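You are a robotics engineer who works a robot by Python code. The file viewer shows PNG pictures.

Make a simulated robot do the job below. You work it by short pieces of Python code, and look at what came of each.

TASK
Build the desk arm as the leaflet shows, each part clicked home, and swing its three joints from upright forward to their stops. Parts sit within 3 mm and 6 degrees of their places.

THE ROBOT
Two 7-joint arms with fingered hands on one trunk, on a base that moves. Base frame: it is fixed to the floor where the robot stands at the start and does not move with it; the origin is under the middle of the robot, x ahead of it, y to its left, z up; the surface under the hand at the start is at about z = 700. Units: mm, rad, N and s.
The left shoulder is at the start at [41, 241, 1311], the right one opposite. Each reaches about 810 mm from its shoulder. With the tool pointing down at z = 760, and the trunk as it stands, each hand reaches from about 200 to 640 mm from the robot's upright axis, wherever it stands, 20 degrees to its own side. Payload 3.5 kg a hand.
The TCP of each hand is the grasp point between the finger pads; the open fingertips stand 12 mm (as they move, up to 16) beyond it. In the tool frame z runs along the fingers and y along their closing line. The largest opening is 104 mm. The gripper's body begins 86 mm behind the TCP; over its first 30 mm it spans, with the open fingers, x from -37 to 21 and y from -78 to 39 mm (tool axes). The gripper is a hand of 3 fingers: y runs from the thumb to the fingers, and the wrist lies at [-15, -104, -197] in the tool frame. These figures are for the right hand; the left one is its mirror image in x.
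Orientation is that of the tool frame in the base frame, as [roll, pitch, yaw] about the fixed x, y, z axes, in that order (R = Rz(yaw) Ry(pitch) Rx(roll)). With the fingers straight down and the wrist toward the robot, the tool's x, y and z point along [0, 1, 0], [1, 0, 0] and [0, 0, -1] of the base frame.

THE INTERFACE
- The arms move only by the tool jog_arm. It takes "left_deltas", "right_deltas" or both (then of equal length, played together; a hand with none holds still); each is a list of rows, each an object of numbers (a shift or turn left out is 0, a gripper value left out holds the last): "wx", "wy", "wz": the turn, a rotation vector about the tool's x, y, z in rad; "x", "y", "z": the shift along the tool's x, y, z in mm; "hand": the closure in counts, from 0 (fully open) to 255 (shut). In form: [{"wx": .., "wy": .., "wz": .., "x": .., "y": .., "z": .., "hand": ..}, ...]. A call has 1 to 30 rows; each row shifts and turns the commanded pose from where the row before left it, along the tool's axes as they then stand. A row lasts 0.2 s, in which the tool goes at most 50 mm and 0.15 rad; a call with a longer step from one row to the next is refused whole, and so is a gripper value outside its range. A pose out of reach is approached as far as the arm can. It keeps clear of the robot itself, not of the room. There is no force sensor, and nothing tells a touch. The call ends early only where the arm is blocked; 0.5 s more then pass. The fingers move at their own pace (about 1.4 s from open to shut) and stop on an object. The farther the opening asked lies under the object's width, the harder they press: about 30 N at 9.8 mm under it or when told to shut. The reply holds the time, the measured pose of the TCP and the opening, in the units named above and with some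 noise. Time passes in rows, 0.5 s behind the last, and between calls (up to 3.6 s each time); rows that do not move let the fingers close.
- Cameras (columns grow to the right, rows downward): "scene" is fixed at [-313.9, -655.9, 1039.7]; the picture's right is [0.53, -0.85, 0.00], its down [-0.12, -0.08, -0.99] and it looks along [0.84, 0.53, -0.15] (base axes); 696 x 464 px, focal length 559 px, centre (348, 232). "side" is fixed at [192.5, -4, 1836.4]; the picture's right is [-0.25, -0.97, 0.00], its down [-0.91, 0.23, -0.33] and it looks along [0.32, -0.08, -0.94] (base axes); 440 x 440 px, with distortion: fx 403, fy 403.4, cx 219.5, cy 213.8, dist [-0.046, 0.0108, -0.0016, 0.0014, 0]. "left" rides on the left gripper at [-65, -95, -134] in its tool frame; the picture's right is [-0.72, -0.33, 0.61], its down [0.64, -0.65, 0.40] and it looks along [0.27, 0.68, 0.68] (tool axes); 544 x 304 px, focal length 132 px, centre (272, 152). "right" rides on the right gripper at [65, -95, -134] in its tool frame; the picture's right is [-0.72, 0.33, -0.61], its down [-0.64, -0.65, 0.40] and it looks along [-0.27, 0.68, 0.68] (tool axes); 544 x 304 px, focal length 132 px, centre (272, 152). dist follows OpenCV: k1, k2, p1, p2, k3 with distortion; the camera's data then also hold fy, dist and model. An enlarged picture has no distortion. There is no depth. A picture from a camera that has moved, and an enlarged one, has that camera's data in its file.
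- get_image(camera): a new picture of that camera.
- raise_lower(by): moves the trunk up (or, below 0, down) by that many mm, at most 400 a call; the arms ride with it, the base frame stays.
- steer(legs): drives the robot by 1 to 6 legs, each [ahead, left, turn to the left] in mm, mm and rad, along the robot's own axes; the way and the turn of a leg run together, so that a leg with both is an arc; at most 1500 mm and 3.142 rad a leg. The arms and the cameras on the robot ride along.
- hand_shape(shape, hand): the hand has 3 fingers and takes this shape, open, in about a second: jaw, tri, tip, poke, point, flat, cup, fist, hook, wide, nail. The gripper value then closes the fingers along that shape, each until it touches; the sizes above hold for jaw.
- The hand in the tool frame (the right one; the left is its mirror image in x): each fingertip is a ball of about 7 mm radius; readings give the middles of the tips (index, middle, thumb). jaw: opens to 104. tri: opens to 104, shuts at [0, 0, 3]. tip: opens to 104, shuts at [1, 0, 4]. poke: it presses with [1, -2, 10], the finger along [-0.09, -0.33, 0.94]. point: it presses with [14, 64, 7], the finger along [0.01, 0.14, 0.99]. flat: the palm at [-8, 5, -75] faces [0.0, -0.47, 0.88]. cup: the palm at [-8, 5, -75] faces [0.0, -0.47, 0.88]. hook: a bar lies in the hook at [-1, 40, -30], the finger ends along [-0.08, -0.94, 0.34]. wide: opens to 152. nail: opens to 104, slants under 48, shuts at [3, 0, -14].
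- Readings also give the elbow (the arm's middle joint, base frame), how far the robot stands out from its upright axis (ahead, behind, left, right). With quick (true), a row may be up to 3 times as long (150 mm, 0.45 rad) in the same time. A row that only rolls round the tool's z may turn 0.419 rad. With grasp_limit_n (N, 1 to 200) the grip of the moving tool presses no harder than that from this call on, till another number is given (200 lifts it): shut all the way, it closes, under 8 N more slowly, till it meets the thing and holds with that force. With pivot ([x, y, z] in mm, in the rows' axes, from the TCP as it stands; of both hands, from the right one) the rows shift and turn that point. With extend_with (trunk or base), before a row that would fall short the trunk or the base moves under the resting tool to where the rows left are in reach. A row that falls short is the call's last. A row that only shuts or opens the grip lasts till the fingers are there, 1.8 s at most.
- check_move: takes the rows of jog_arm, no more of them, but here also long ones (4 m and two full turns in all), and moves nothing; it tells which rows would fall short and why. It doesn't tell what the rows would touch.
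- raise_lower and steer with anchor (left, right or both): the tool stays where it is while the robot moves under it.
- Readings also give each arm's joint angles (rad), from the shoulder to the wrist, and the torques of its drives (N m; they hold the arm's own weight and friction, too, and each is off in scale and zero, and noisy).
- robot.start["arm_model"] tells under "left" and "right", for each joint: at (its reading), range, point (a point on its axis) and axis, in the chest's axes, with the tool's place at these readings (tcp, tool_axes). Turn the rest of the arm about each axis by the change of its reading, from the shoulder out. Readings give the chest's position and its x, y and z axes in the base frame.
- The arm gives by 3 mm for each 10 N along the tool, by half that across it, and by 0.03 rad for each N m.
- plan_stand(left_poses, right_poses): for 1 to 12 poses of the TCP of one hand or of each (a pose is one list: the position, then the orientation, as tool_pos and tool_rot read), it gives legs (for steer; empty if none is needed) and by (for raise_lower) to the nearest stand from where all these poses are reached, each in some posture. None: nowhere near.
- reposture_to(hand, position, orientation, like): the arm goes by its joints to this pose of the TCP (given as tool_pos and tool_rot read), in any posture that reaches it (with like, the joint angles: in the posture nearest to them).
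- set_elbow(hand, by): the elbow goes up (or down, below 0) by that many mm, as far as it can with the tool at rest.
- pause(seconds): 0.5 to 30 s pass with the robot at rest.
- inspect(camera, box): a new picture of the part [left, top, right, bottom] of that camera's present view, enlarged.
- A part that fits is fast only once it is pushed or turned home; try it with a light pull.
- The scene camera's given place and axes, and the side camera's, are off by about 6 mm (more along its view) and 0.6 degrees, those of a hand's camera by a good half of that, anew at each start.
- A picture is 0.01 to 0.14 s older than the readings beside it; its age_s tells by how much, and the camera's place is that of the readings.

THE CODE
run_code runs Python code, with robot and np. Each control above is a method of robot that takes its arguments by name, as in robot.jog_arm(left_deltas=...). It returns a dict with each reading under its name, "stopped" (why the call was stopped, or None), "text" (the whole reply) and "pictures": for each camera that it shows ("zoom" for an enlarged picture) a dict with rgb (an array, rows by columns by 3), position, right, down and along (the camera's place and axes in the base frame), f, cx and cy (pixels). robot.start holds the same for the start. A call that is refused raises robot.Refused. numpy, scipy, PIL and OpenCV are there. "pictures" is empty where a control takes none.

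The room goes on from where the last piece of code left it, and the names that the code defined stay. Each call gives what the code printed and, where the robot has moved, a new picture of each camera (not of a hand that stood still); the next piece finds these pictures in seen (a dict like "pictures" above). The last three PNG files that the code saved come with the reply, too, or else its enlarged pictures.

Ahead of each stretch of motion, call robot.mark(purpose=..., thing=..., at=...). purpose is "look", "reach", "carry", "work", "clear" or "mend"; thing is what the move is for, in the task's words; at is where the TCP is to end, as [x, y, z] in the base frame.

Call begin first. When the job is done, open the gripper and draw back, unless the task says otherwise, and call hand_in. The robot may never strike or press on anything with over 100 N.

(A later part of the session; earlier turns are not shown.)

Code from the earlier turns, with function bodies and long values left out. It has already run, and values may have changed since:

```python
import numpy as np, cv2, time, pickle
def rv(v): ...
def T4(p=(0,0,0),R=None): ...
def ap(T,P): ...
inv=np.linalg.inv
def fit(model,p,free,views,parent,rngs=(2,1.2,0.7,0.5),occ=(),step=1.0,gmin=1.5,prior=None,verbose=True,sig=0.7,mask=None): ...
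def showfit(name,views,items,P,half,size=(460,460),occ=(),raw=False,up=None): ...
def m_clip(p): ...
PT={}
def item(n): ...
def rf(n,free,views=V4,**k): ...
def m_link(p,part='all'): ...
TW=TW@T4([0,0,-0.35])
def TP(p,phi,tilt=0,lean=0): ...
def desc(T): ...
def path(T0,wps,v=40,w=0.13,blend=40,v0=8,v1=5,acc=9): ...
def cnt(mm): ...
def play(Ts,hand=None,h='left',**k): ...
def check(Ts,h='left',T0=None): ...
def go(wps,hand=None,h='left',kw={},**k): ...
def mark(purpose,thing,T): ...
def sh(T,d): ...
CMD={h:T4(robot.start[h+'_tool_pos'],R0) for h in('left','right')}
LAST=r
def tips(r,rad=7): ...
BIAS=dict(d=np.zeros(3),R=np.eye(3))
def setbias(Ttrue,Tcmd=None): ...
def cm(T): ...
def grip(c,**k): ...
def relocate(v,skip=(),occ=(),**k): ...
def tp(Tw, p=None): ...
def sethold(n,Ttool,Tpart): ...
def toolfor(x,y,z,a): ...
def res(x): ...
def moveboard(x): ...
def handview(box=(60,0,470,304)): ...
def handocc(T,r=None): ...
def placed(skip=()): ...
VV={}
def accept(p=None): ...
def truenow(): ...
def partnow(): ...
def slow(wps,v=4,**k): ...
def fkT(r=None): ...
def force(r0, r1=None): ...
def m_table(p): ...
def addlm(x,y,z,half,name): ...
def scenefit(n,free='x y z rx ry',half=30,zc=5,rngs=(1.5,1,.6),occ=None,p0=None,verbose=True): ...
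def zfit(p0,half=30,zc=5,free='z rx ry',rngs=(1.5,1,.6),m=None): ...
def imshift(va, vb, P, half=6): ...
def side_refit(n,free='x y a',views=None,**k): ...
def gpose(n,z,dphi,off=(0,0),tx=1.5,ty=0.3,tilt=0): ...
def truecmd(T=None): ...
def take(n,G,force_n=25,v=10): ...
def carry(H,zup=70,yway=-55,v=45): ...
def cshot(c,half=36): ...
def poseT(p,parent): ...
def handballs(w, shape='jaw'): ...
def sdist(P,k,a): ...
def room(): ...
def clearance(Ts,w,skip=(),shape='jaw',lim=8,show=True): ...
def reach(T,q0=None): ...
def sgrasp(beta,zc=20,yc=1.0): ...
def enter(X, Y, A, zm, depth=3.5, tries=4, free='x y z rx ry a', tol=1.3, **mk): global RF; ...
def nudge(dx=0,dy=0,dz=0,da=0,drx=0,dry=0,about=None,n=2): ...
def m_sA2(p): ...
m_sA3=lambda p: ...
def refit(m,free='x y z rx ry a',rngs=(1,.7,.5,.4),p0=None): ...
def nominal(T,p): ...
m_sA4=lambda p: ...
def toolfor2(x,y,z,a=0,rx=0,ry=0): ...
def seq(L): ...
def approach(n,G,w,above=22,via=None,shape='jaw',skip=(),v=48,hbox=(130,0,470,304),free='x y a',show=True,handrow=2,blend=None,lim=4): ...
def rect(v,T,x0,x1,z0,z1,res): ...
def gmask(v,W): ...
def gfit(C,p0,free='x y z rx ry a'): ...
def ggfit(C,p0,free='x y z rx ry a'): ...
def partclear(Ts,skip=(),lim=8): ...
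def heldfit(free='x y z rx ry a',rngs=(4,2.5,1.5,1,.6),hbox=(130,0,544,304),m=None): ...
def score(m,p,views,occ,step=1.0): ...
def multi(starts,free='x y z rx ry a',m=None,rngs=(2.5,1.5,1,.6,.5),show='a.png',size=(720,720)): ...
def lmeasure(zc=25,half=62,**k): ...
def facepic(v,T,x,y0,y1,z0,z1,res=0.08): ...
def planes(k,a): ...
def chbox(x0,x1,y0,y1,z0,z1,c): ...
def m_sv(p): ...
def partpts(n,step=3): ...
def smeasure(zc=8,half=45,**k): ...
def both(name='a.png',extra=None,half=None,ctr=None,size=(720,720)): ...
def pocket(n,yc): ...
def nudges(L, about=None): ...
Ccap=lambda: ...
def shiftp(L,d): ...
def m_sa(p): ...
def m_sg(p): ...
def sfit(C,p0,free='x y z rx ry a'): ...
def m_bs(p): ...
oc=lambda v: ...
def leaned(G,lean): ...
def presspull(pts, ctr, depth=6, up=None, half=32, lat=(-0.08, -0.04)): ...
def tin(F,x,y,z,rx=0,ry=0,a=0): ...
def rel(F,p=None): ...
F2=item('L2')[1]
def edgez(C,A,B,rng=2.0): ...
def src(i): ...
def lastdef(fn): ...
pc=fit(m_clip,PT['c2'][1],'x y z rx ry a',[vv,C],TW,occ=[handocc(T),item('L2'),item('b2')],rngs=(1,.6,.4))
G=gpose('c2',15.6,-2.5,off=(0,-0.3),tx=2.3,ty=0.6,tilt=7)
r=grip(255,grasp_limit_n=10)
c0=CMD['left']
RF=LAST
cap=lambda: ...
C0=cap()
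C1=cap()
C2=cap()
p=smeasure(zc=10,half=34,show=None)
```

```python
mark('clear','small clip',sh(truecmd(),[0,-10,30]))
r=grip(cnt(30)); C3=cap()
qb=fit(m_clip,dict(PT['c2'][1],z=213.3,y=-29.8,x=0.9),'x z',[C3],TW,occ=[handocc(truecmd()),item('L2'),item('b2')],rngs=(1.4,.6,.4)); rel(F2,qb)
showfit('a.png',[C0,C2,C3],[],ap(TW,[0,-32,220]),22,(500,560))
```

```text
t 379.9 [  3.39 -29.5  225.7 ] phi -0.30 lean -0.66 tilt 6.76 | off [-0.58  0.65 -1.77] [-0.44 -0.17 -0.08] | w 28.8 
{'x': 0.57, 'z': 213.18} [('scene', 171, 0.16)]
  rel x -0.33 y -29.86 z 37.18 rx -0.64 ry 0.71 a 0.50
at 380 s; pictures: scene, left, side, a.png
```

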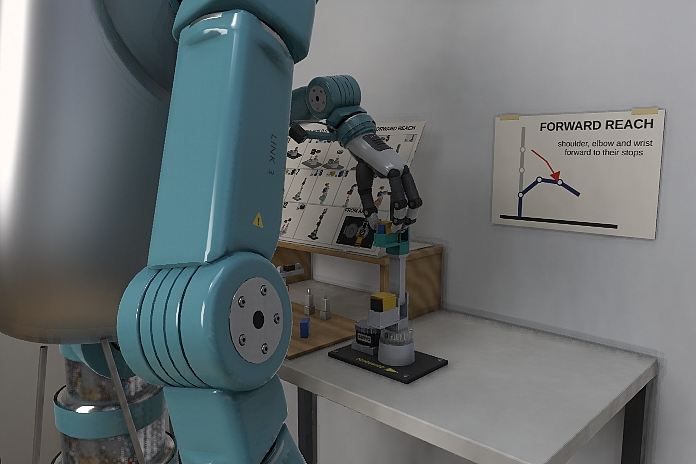

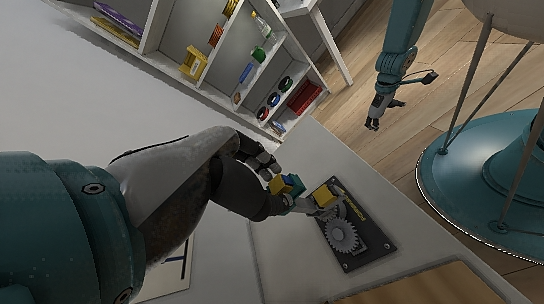

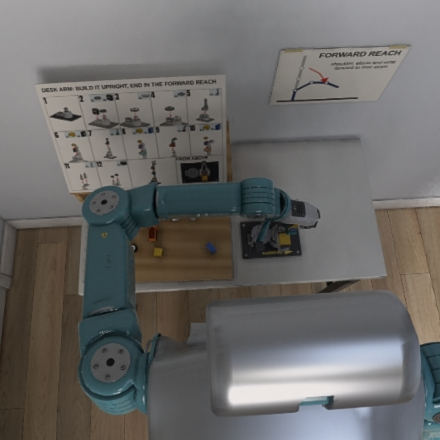

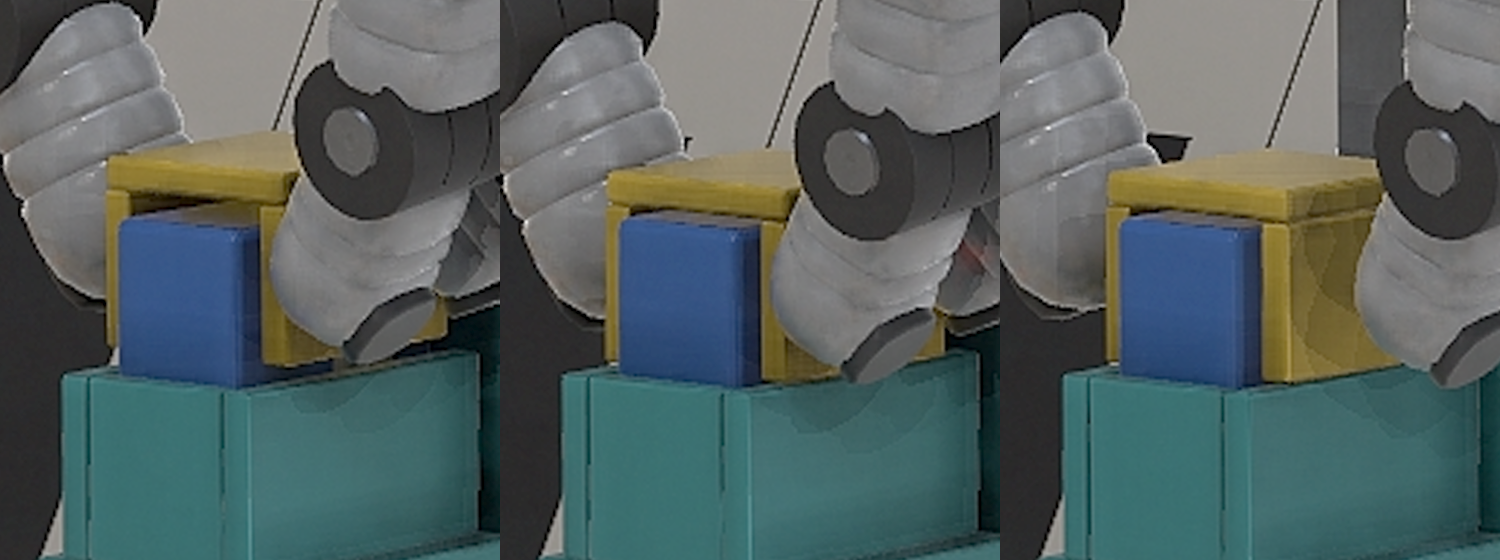

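```python
Tc=F2@T4([0,-29.86,37.0]); q=tp(Tc,PT['c2'][1]); PT['c2'][1].update(x=q['x'],y=q['y'],z=q['z'],a=0.7,rx=-0.6,ry=0.6,placed=True)
c=CMD['left']; G=gpose('L3',81.8,0,off=(0,3.6),tx=2.4,ty=0.6); mark('reach','orange link',G)
B0=dict(BIAS); BIAS['d']=TW[:3,:3]@np.array([-1.5,-2.4,1.7]); BIAS['R']=TW[:3,:3]@rv(np.radians([-0.15,-0.03,0.25]))@TW[:3,:3].T
W=[sh(c,[0,-12,34]),cm(TP([-120,-55,262],0,3)),cm(sh(G,[25,-15,80])),cm(sh(G,[0,0,32])),cm(G)]
Ts=path(c,W,v=48,blend=[16,70,35,14],v0=7,v1=3,acc=8); print(len(Ts))
cl=clearance([truecmd(T_) for T_ in Ts[:5]],29,lim=12); cl2=clearance([truecmd(T_) for T_ in Ts[5:]],37,lim=12); assert all(x[0]>2.5 for x in list(cl.values())+list(cl2.values())) and check(Ts)
play(Ts,hand={4:cnt(38)})
vv=handview((130,0,544,304)); T=relocate(vv); setbias(T); rf('L3','x y a',views=[vv],rngs=(1.2,.8,.5),step=.7); print(ap(inv(item('L3')[1])@T,np.array(LAST['left_fingertips'])))
Cs=cshot([0,-15,245],60); qb=fit(m_clip,PT['c2'][1],'x z',[Cs],TW,occ=[item('L2'),item('b2')],rngs=(1.6,.6,.4)); rel(F2,qb)
showfit('a.png',[vv],[item('L3'),(tips(LAST),vv.true)],ap(TW,[-359,62,65]),60,(700,700))
showfit('b.png',[Cs],[item('L2'),item('c2')],ap(TW,[0,-15,245]),55,(700,700),occ=[item('b2')])
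```

```text
17
clear {'b2': (9.4, [0, -22, 3], 0), 'c2': (4.2, [0, -22, 3], 0)}
clear {'L3': (6.6, [0, -26, 3], 11)}
t 383.6 [-359.56   54.96   78.8 ] phi -1.14 lean -0.03 tilt 0.06 | off [-2.47 -2.35 -1.3 ] [-0.09 -0.07  0.14] | w 36.3 
loc: 16 pts 0.33, 2873 edges 0.25; sd [0.07 0.05 0.05] ex [ 1.43 -5.35  1.79] [ 0.12 -0.16  0.17]
true - reading [-0.21 -1.55  1.14] [-0.09 -0.16  0.08]
true [-359.77   53.41   79.94] phi -1.06 lean -0.19 tilt -0.03 bias [-2.68 -3.9  -0.16] [-0.19 -0.22  0.22]
L3 {'x': -359.1, 'y': 53.78, 'a': -1.26} [('left', 1760, 0.18)]
[[ 24.87  -5.6   76.33]
 [ 26.02  10.91  76.42]
 [-28.15  -0.78  77.64]]
{'x': 0.92, 'z': 213.17} [('scene', 235, 0.09)]
  rel x 0.03 y -29.86 z 37.17 rx -0.58 ry 0.62 a -1.30
at 384 s; pictures: scene, left, side, a.png, b.png
```

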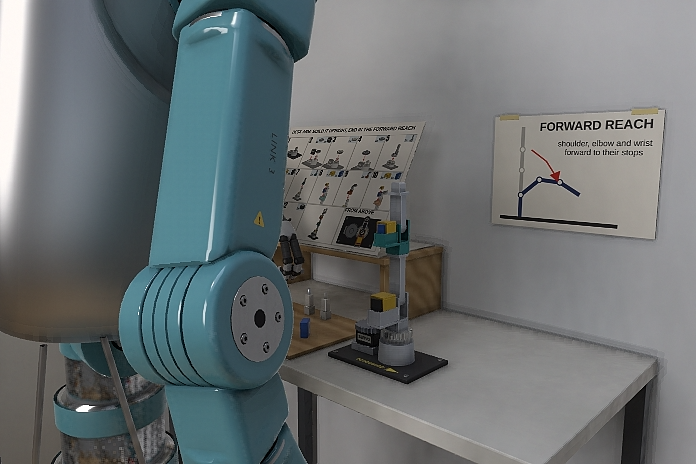

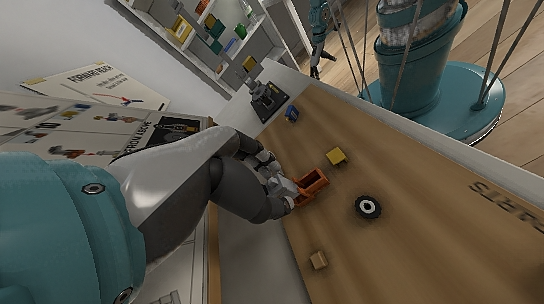

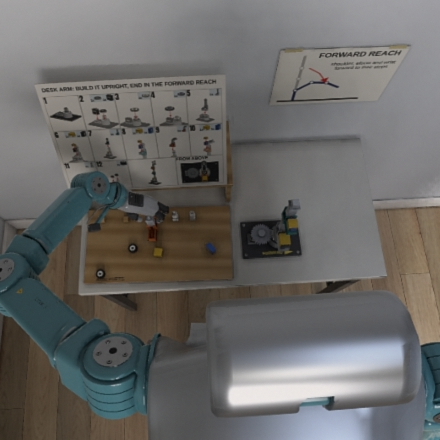

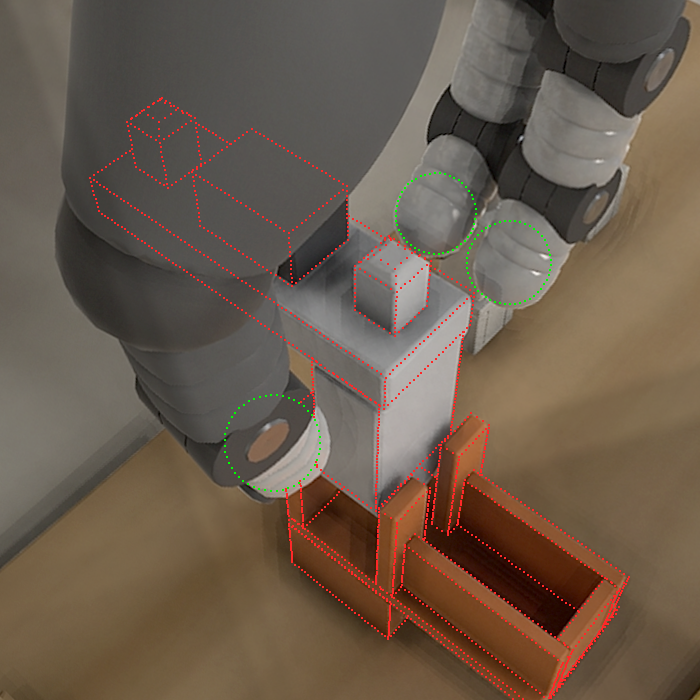

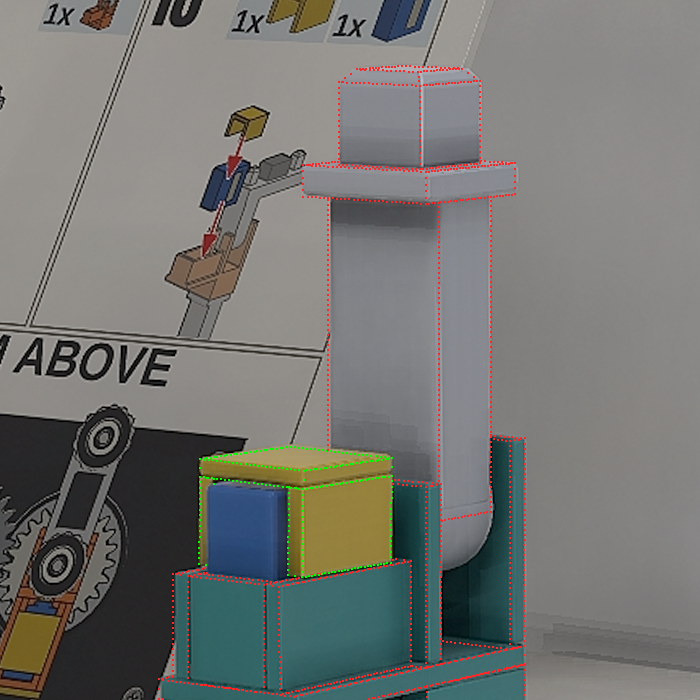

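```python
G=gpose('L3',82.2,0,off=(0,3.8),tx=2.4,ty=0.6)
play([cm(sh(G,[0.2,0.2,0.3]))]); r=grip(255,grasp_limit_n=12); print(r['left_fingertips'])
v=handview((130,0,544,304)); T=relocate(v,skip=['L3'],occ=[item('L3')]); setbias(T)
p=fit(m_link,PT['L3'][1],'x y rx ry a',[v],TW,occ=[handocc(T)],rngs=(1.5,1,.6),step=.8); sethold('L3',T,poseT(p,TW))
print(ap(inv(poseT(p,TW))@T,np.array(LAST['left_fingertips'])))
showfit('a.png',[v],[(m_link(p),poseT(p,TW)),(tips(LAST),T)],ap(TW,[-359,55,60]),55,(800,800))
```

```text
t 384.2 [-357.9    57.51   80.9 ] phi -1.48 lean 0.26 tilt -0.46 | off [-2.31 -1.75 -1.76] [-0.64  0.05 -0.01] | w 36.3 
t 385.5 [-357.94   57.71   81.1 ] phi -1.48 lean 0.26 tilt -0.46 | off [-2.35 -1.56 -1.56] [-0.64  0.05 -0.01] | w 18.2 
[[-5.9, 13.7, 4.4], [10.7, 16.0, 3.7], [0.2, -21.2, 3.5]]
loc: 16 pts 0.18, 2513 edges 0.24; sd [0.09 0.06 0.05] ex [ 1.54 -4.75  4.41] [ 0.15 -0.02  0.05]
true - reading [ 0.4  -2.62  1.36] [ 0.07  0.03 -0.06]
true [-357.54   55.09   82.46] phi -1.54 lean 0.29 tilt -0.38 bias [-1.94 -4.17 -0.21] [-0.56  0.08 -0.06]
{'x': -359.43, 'y': 53.8, 'rx': -0.28, 'ry': -0.65, 'a': -1.4} [('left', 1352, 0.18)]
in tool [-0.79 -1.43 82.47]
[[ 16.41  -4.98  77.82]
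 [ 18.76  11.61  78.45]
 [-18.46   1.2   79.28]]
at 386 s; pictures: scene, left, side, a.png
```

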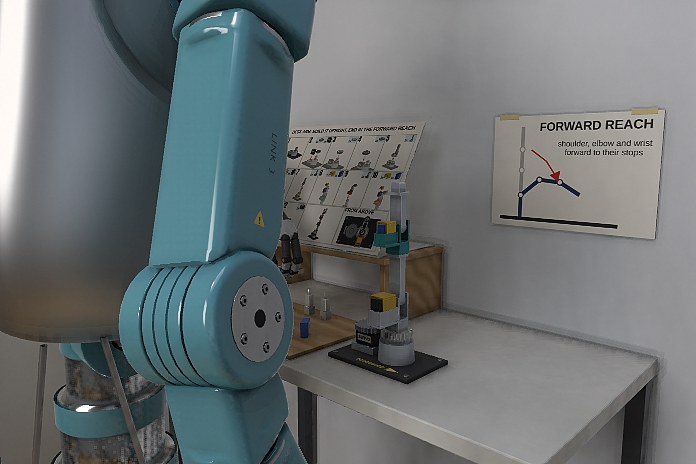

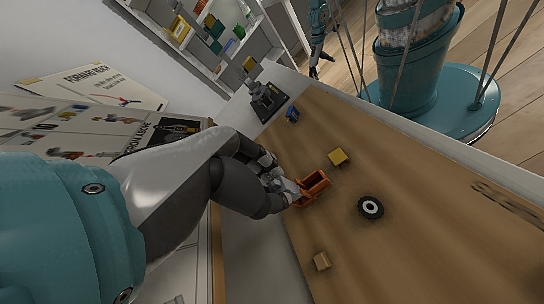

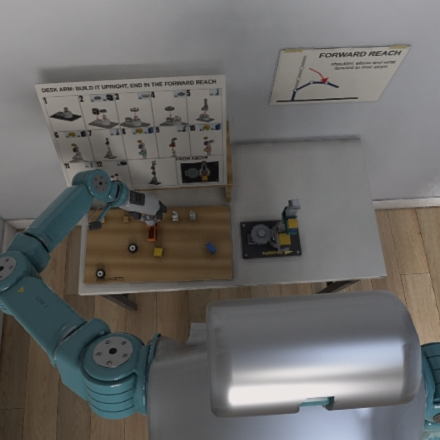

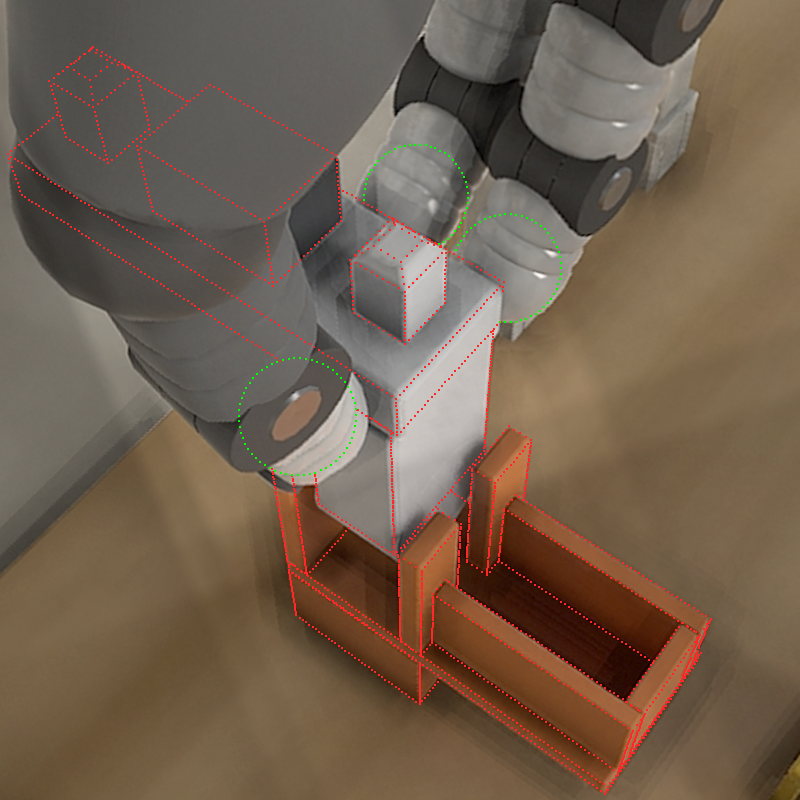

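```python
mark('carry','orange link',toolfor(0,0,273.5,2))
go([sh(CMD['left'],[0,0,22])],v=8,v0=3,v1=4,acc=3); print(LAST['left_fingertips'])
v,T,p=heldfit(rngs=(3,2,1.2,.8,.5)); print(ap(inv(poseT(p,TW))@T,np.array(LAST['left_fingertips'])))
showfit('a.png',[v],[(m_link(p),poseT(p,TW)),(tips(LAST),T)],ap(TW,[-359,55,80]),62,(800,800))
```

```text
t 387.0 [-357.55   57.27  105.3 ] phi -1.48 lean 0.26 tilt -0.46 | off [-1.96 -1.99  0.64] [-0.64  0.05 -0.01] | w 16.4 
[[-7.0, 12.9, 3.6], [10.7, 16.0, 3.7], [0.5, -18.3, 3.1]]
loc: 13 pts 0.15, 2583 edges 0.24; sd [0.09 0.07 0.05] ex [ 2.78 -4.22  2.95] [ 0.02 -0.02  0.01]
true - reading [-0.78 -0.94  0.38] [ 0.07  0.03 -0.04]
{'x': -360.17, 'y': 53.47, 'z': 23.89, 'rx': -1.58, 'ry': -0.27, 'a': -3.9} [('left', 1332, 0.17)]
 expected x -360.24 y 55.04 z 23.22 rx -0.28 ry -0.64 a -1.38
[[ 15.32  -5.62  77.94]
 [ 17.68  12.2   78.18]
 [-16.16   0.56  78.93]]
at 387 s; pictures: scene, left, side, a.png
```

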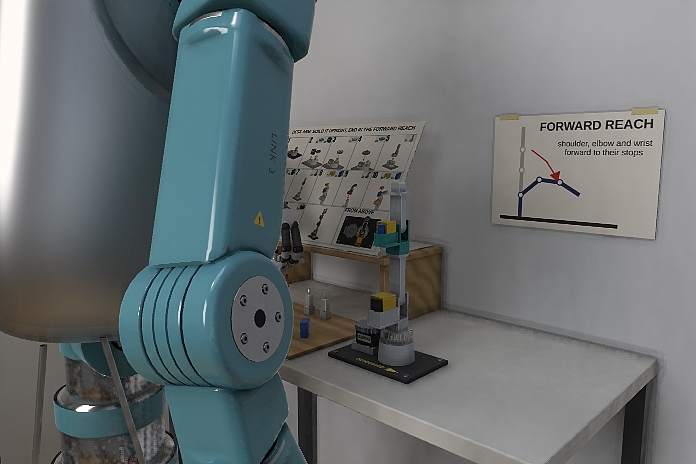

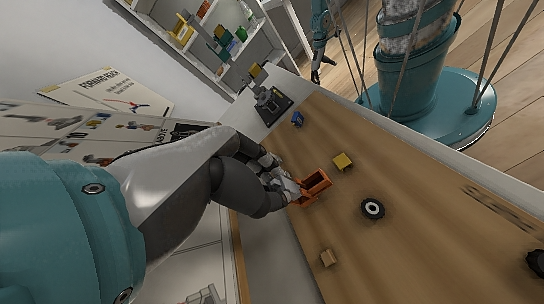

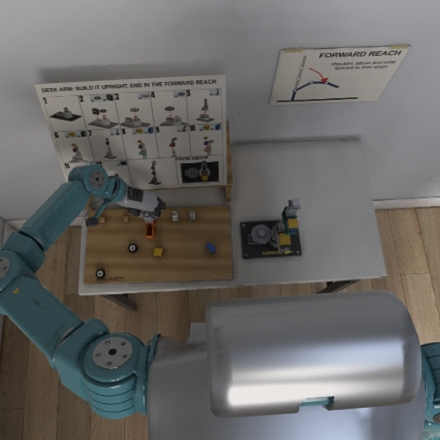

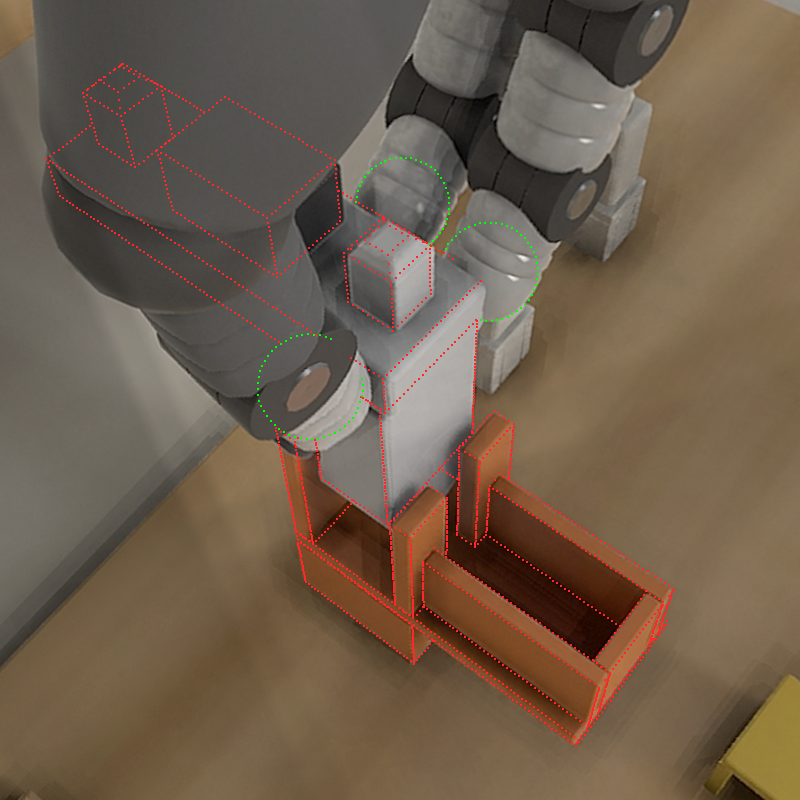

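```python
accept(); H=toolfor(0,0,294.5,1); print(desc(H),reach(cm(H)))
W=[toolfor(-354,22,60,-3.5),toolfor(-290,5,200,-2),toolfor(-120,0,310,0),toolfor(-8,0,311,1),H]
Ts=path(CMD['left'],[cm(T_) for T_ in W],blend=[22,70,70,9],v=40,v0=5,v1=3,acc=5); print(len(Ts))
TT=[truecmd(T_) for T_ in Ts]; cl=clearance(TT,20,skip=['L3']); c2_=partclear(TT[1:],lim=20)
assert all(x[0]>3 for x in list(cl.values())+list(c2_.values())) and check(Ts)
play(Ts)
p=lmeasure(zc=20,half=55); both(extra=['L2'])
```

```text
moved in hand [ 0.11 -1.58  0.66] [-1.31  0.3  -2.51]
true [-358.34   56.34  105.68] phi -1.52 lean 0.30 tilt -0.39 bias [-2.74 -2.93  1.02] [-0.57  0.09 -0.04]
[  2.17   0.8  376.33] phi 3.39 lean 0.62 tilt 1.18 (0.65, array([ 1.69,  0.25, -1.29,  1.71,  1.55, -1.21,  0.03]))
22
clear {}
part clear {'shelf': (15.4, 0), 'L2': (7.8, 20)}
t 391.7 [  3.5    4.31 374.  ] phi 3.58 lean 0.78 tilt 1.55 | off [-1.41  0.58 -1.31] [-0.21  0.27  0.14] | w 15.2 
loc: 11 pts 0.08, 1994 edges 0.24; sd [0.12 0.1  0.1 ] ex [ 1.07 -4.51  2.79] [ 0.1  -0.05  0.1 ]
true - reading [-1.1  -1.23  1.32] [-0.09 -0.01  0.07]
{'x': 0.02, 'y': 3.59, 'z': 293.06, 'rx': 1.29, 'ry': 0.3, 'a': 4.13} [('left', 1056, 0.18), ('scene', 1030, 0.13)]
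x 0.02 y 3.59 z 293.06 rx 1.29 ry 0.30 a 4.13 | expected x -0.01 y 2.64 z 293.50 rx 0.26 ry 0.18 a 1.25 | score 0.57
at 392 s; pictures: scene, left, side, a.png
```

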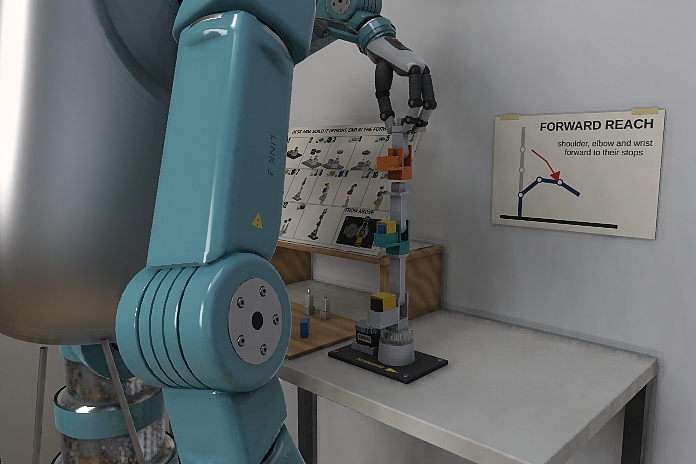

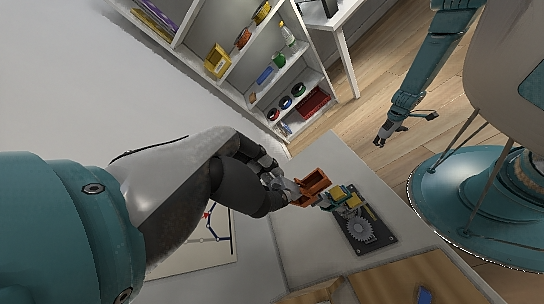

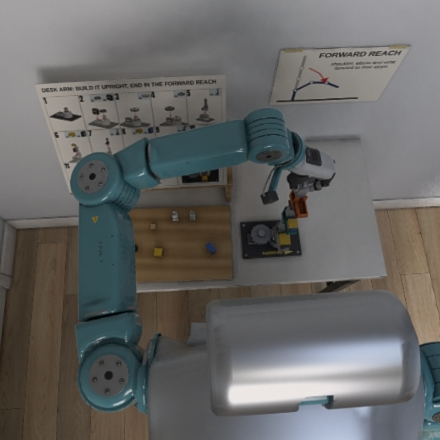

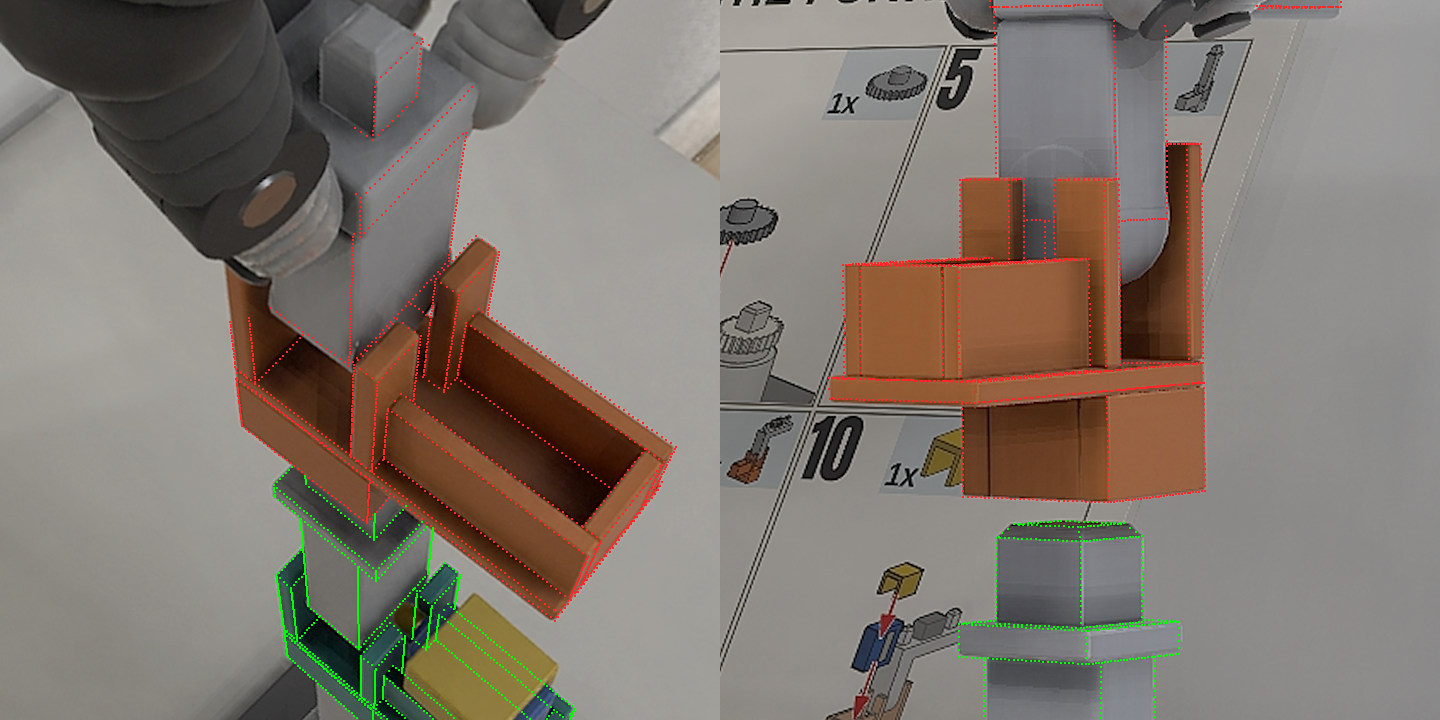

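```python
qp=fit(lambda p:m_link(p,'up'),PT['L2'][1],'x y z a',VV['vs'],TW,occ=[handocc(VV['T']),(VV['m'](VV['p']),poseT(VV['p'],TW)),item('c2'),item('b2')],rngs=(.8,.5,.4))
accept(); RF=LAST
slow([toolfor(-0.2,-0.4,290.6,1)],v=3); p=lmeasure(zc=20,half=55,show=None)
if max(abs(p['x']),abs(p['y']))<1.6 and abs(p['a']-1.5)<2:
    accept(); slow([toolfor(0,0,289,1.3),toolfor(-0.2,0,279.5,1.3)],v=3,blend=0.8); print('F',force(RF)); p=lmeasure(zc=20,half=55)
both(extra=['L2'])
```

```text
{'x': -0.19, 'y': 0.09, 'z': 176.0, 'a': 3.07} [('left', 221, 0.23), ('scene', 363, 0.1)]
moved in hand [ 0.05  0.94 -0.45] [1.03 0.07 2.87]
true [  2.4    3.08 375.32] phi 3.65 lean 0.77 tilt 1.45 bias [-2.51 -0.65  0.01] [-0.31  0.26  0.21]
t 392.4 [  4.27   0.8  372.1 ] phi 0.36 lean 0.55 tilt 0.46 | off [-0.07 -0.69 -0.75] [0.   0.25 0.06] | w 15.4 
loc: 12 pts 0.09, 2031 edges 0.24; sd [0.12 0.1  0.1 ] ex [ 0.8  -4.22  2.95] [-0.03  0.04  0.12]
true - reading [-2.07 -0.02  0.52] [-0.02 -0.01  0.19]
{'x': -0.03, 'y': 0.07, 'z': 290.27, 'rx': 0.13, 'ry': 0.14, 'a': -0.24} [('left', 1065, 0.17), ('scene', 1062, 0.12)]
x -0.03 y 0.07 z 290.27 rx 0.13 ry 0.14 a -0.24 | expected x 0.20 y -0.05 z 290.35 rx 0.29 ry -0.02 a 1.04 | score 0.57
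moved in hand [-0.23  0.13 -0.08] [-0.16  0.16 -1.28]
true [  2.2    0.77 372.62] phi 0.55 lean 0.54 tilt 0.44 bias [-2.13 -0.71 -0.24] [-0.02  0.24  0.25]
t 393.5 [  3.19   3.24 359.9 ] phi 1.90 lean 0.03 tilt -0.00 | off [-0.75  1.59 -2.19] [-0.32 -0.13  0.05] | w 15.4 
F [-2.12 -0.82  0.94]
loc: 10 pts 0.09, 1963 edges 0.24; sd [0.12 0.1  0.11] ex [-0.13 -3.87  2.49] [0.16 0.   0.06]
true - reading [-1.32 -1.73  1.7 ] [-0.04  0.09  0.04]
{'x': -0.08, 'y': 0.09, 'z': 279.22, 'rx': -0.55, 'ry': 0.01, 'a': 0.77} [('left', 1058, 0.17), ('scene', 1056, 0.13)]
x -0.08 y 0.09 z 279.22 rx -0.55 ry 0.01 a 0.77 | expected x 0.28 y 0.09 z 279.24 rx -0.34 ry -0.29 a 1.15 | score 0.57
at 394 s; pictures: scene, left, side, a.png
```

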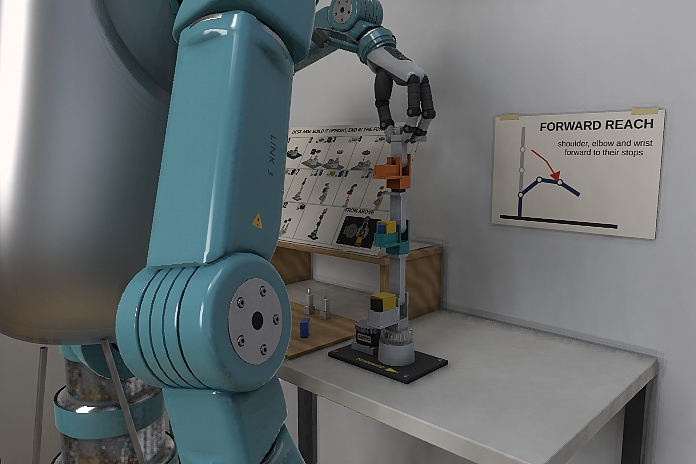

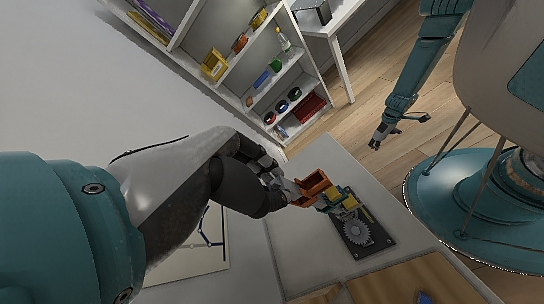

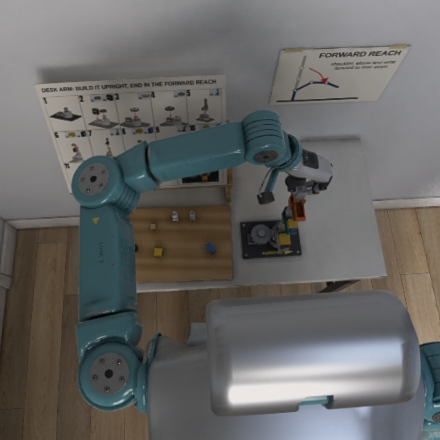

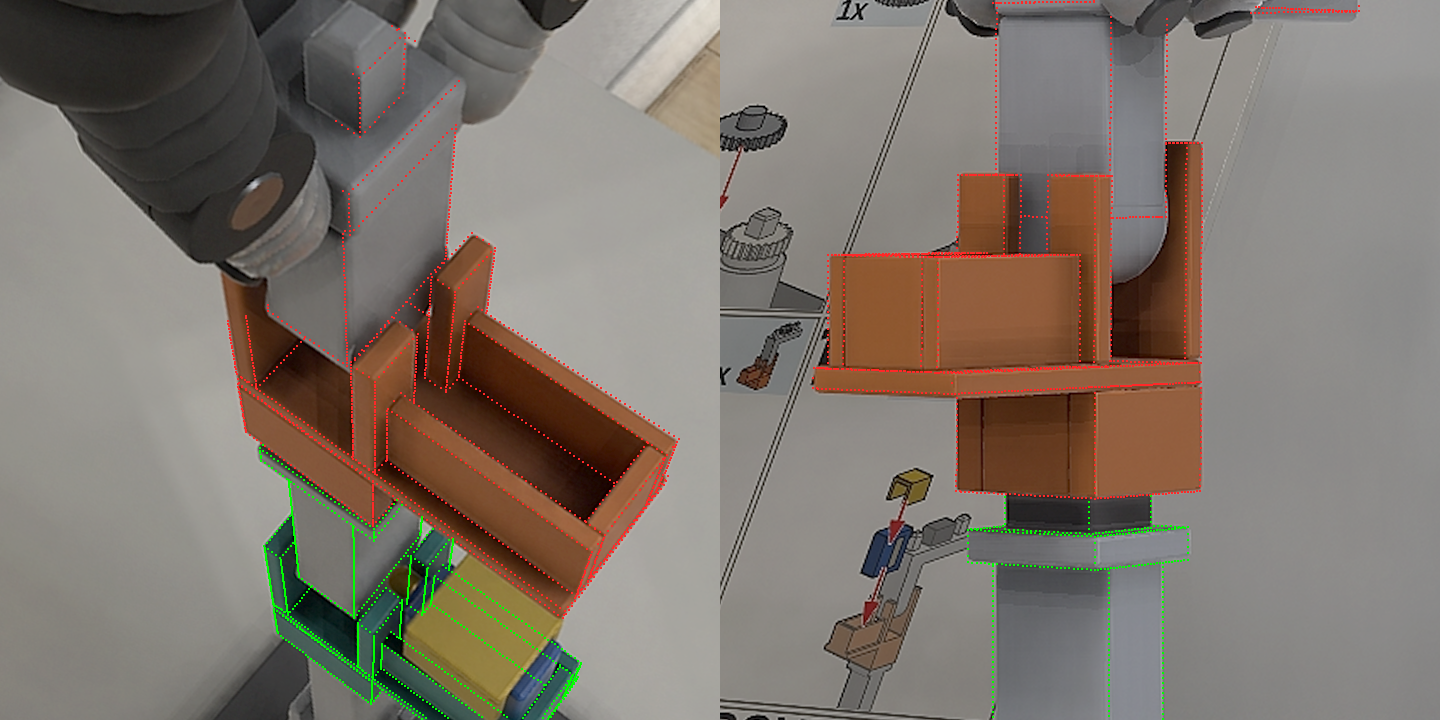

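```python
accept(); mark('work','orange link',toolfor(0,0,273.5,1)); RF=LAST
slow([toolfor(-0.1,0.1,273.0,0.9)],v=3); print('F',force(RF)); p=lmeasure(zc=20,half=55,show=None)
CC=presspull([[13.3,-13.3,291],[13.2,-47.3,292],[12,-12,270]],[0,-15,295],depth=6,up=3.0,half=45,lat=(-0.1,-0.06)); print(force(RF))
p=lmeasure(zc=20,half=55); both(extra=['L2']); showfit('b.png',list(CC),[],ap(TW,[0,-10,285]),30,(500,560))
```

```text
moved in hand [-0.36  0.01 -0.02] [-0.21  0.31 -0.38]
true [  1.87   1.51 361.6 ] phi 1.94 lean 0.12 tilt -0.04 bias [-2.07 -0.14 -0.49] [-0.36 -0.05  0.1 ]
t 394.5 [  3.31   1.02 355.2 ] phi 1.96 lean 0.32 tilt 0.46 | off [-0.6   0.16 -0.68] [-0.42  0.18 -0.02] | w 15.7 
F [ 0.37 -0.5  -2.83]
loc: 10 pts 0.10, 1907 edges 0.23; sd [0.12 0.09 0.11] ex [ 0.81 -5.18  2.27] [ 0.14 -0.    0.1 ]
true - reading [-1.18 -0.27  1.76] [-0.04  0.07 -0.03]
{'x': 0.03, 'y': 0.06, 'z': 274.79, 'rx': -0.06, 'ry': 0.05, 'a': 0.73} [('left', 1053, 0.18), ('scene', 1017, 0.13)]
x 0.03 y 0.06 z 274.79 rx -0.06 ry 0.05 a 0.73 | expected x -0.24 y -0.01 z 274.59 rx -0.10 ry 0.29 a 0.76 | score 0.56
t 395.2 [  3.38   1.75 353.6 ] phi 2.01 lean -0.03 tilt 0.86 | off [0.07 1.24 3.72] [-0.01 -0.16  0.03] | w 16.2 
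  press F [-0.88 -1.57 -7.47] [(array([-0.19, -1.14]), 0.97), (array([-0.21, -1.12]), 0.98), (array([-0.2 , -0.26]), 0.97)]
t 396.1 [  2.88   1.65 355.8 ] phi 2.02 lean 0.44 tilt 0.52 | off [-1.02  0.79 -3.08] [-0.37  0.3   0.04] | w 16.2 
  pull F [0.39 0.38 5.5 ] [(array([-0.01,  0.04]), 0.99), (array([0.01, 0.08]), 0.98), (array([-0.05,  0.06]), 0.99)]
[ 0.76 -0.13  2.68]
loc: 10 pts 0.09, 1942 edges 0.23; sd [0.12 0.09 0.11] ex [ 0.69 -5.34  2.62] [0.09 0.02 0.07]
true - reading [-0.97 -0.78  0.44] [-0.09  0.03 -0.07]
{'x': -0.14, 'y': 0.1, 'z': 273.75, 'rx': -0.02, 'ry': -0.19, 'a': 0.96} [('left', 1059, 0.16), ('scene', 1057, 0.14)]
x -0.14 y 0.10 z 273.75 rx -0.02 ry -0.19 a 0.96 | expected x -0.56 y 0.10 z 273.87 rx -0.11 ry 0.37 a 0.77 | score 0.58
at 396 s; pictures: scene, left, side, a.png, b.png
```

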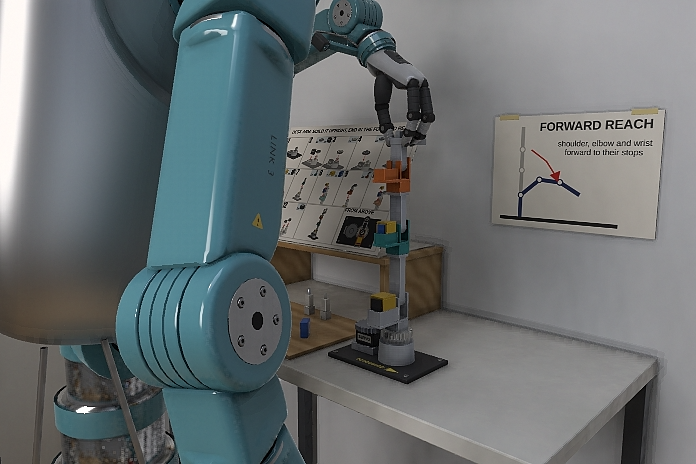

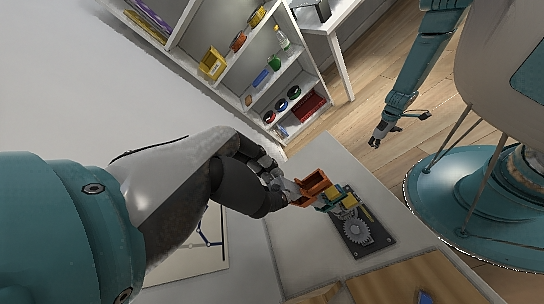

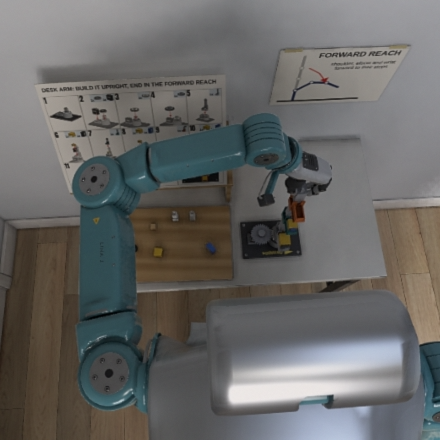

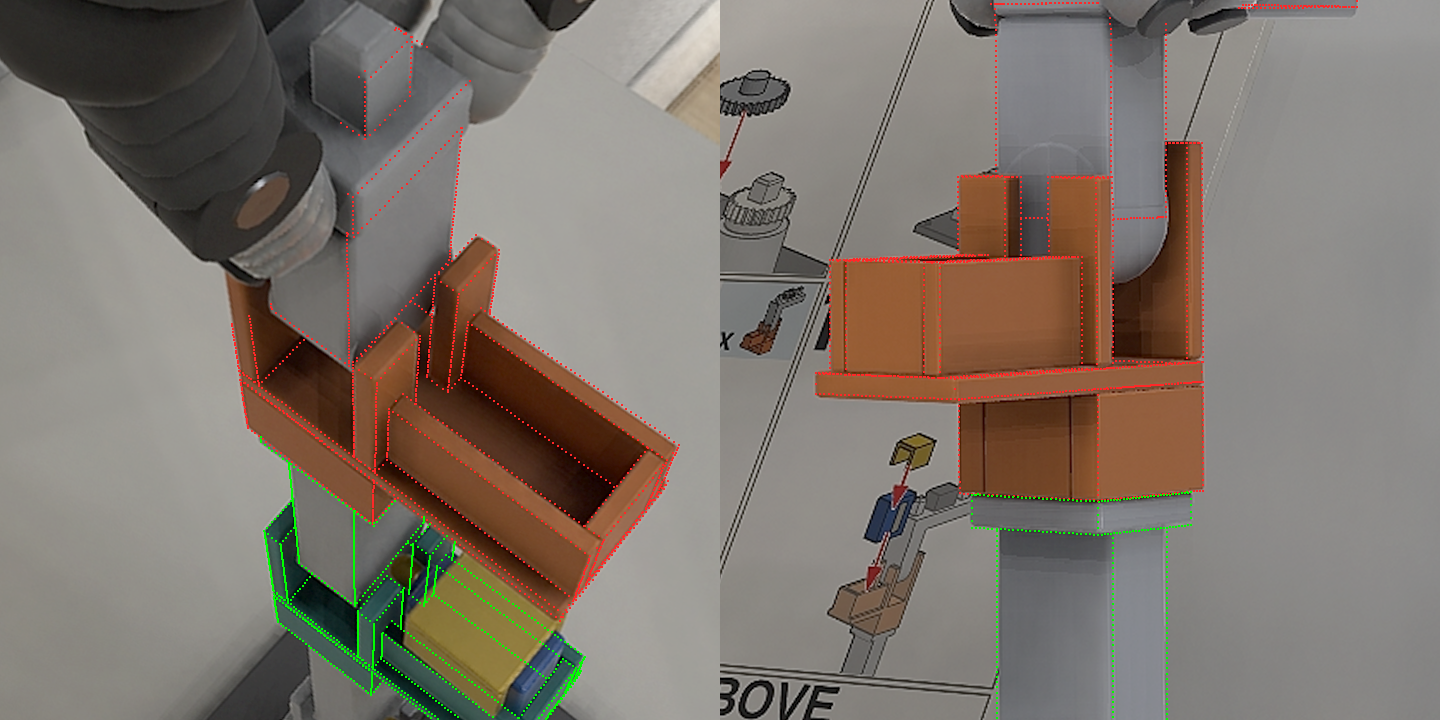

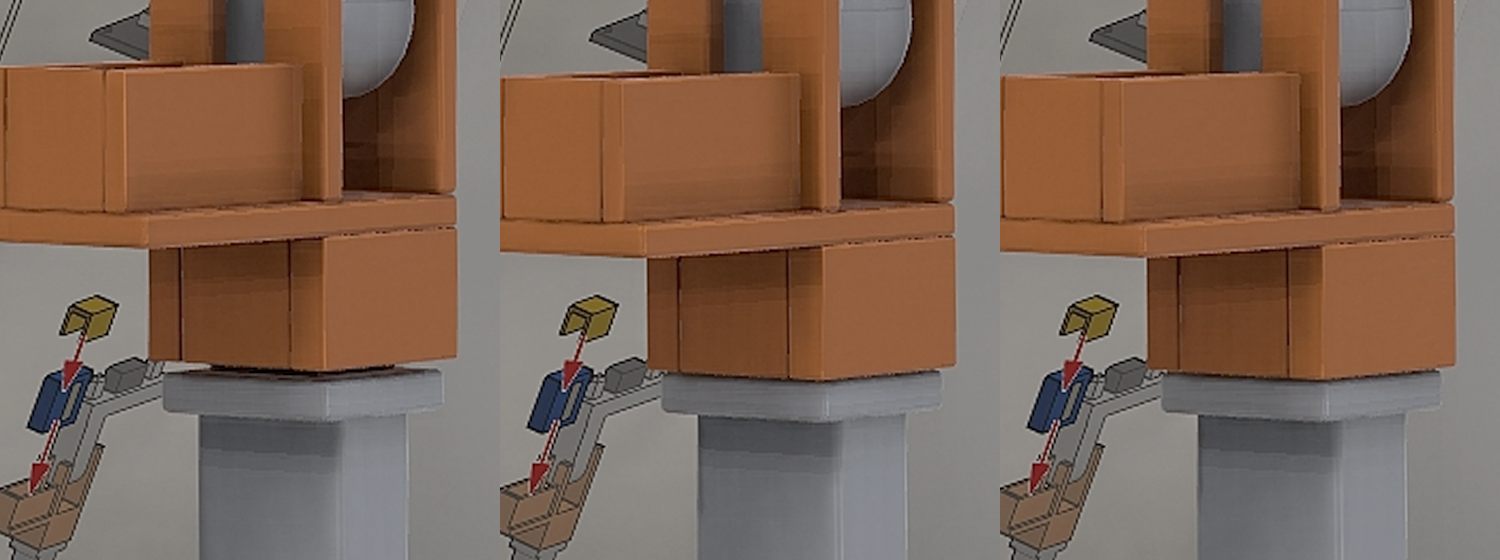

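```python
PT['L3'][1].update(x=-0.1,y=0.1,z=273.7,a=0.9,rx=0,ry=0,placed=True); F3=item('L3')[1]
def letgo(thing,w,dz=-2.2,away=(0,0,30)):
    mark('clear',thing,sh(truecmd(),away)); c=sh(CMD['left'],[0,0,dz]); return play([c,c],hand={1:cnt(w)})
letgo('orange link',36)
c=truecmd(); G=gpose('b1',30,0,off=(0,-1.0),tx=2.3,ty=0.6,tilt=6); print(desc(G),reach(cm(G))); clearance(G,30,skip=['b1'],lim=15); mark('reach','blue servo',G)
Tp=F3@T4([0,-29.8,20])@inv(item('b1')[1])@G; clearance([sh(Tp,[0,0,z]) for z in range(0,60,4)],10,skip=['b1'],lim=15); clearance([sh(Tp,[0,0,z]) for z in range(0,60,4)],26,skip=['b1'],lim=15)
via=[sh(c,[0,0,40]),TP([-125,-30,385],8,3),sh(G,[0,-4,110])]
vv=approach('b1',G,30,above=20,via=via,skip=[],handrow=7,blend=[16,70,50],free='x y a',show=False,hbox=(130,0,544,304),lim=8)
Cs=cshot([0,0,320],65)
q=fit(m_link,PT['L3'][1],'x y z rx ry a',[Cs],TW,rngs=(1,.6,.4),prior=dict(x=.3,y=.3))
showfit('a.png',[vv],[item('b1'),(tips(LAST),vv.true)],ap(item('b1')[1],[0,0,25]),40,(700,700))
showfit('b.png',[Cs],[item('L3'),item('L2')],ap(TW,[0,0,320]),62,(800,800))
```

```text
t 397.6 [  4.46   1.95 356.5 ] phi 1.84 lean 0.32 tilt 0.52 | off [ 0.55  1.09 -0.18] [-0.36  0.18 -0.13] | w 33.2 
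[-191.72  -26.55   29.76] phi 37.49 lean 0.00 tilt 6.00 (0.5, array([ 0.54,  0.75, -1.17,  2.01,  0.32, -0.9 ,  0.4 ]))
clear {}
clear {'L3': (1.5, [11, 12, 4], 0)}
clear {'L3': (4.3, [11, 20, 4], 0)}
clear {}
t 401.2 [-191.29  -29.61   49.8 ] phi 37.62 lean 0.26 tilt 6.36 | off [-2.91 -1.55 -0.34] [-0.23  0.38  0.22] | w 30.8 
loc: 13 pts 0.19, 1720 edges 0.27; sd [0.05 0.08 0.05] ex [ 1.36 -4.27  2.38] [-0.07 -0.01 -0.11]
true - reading [-0.71 -1.67  0.36] [-0.15 -0.02  0.04]
true [-192.    -31.29   50.16] phi 37.67 lean 0.34 tilt 6.23 bias [-3.62 -3.22  0.02] [-0.38  0.36  0.27]
b1 {'x': -194.37, 'y': -24.23, 'a': 37.46} [('left', 453, 0.15)]
{'x': -0.15, 'y': 0.49, 'z': 273.77, 'rx': -0.12, 'ry': -0.04, 'a': 0.86} [('scene', 1332, 0.13)]
at 401 s; pictures: scene, left, side, a.png, b.png
```

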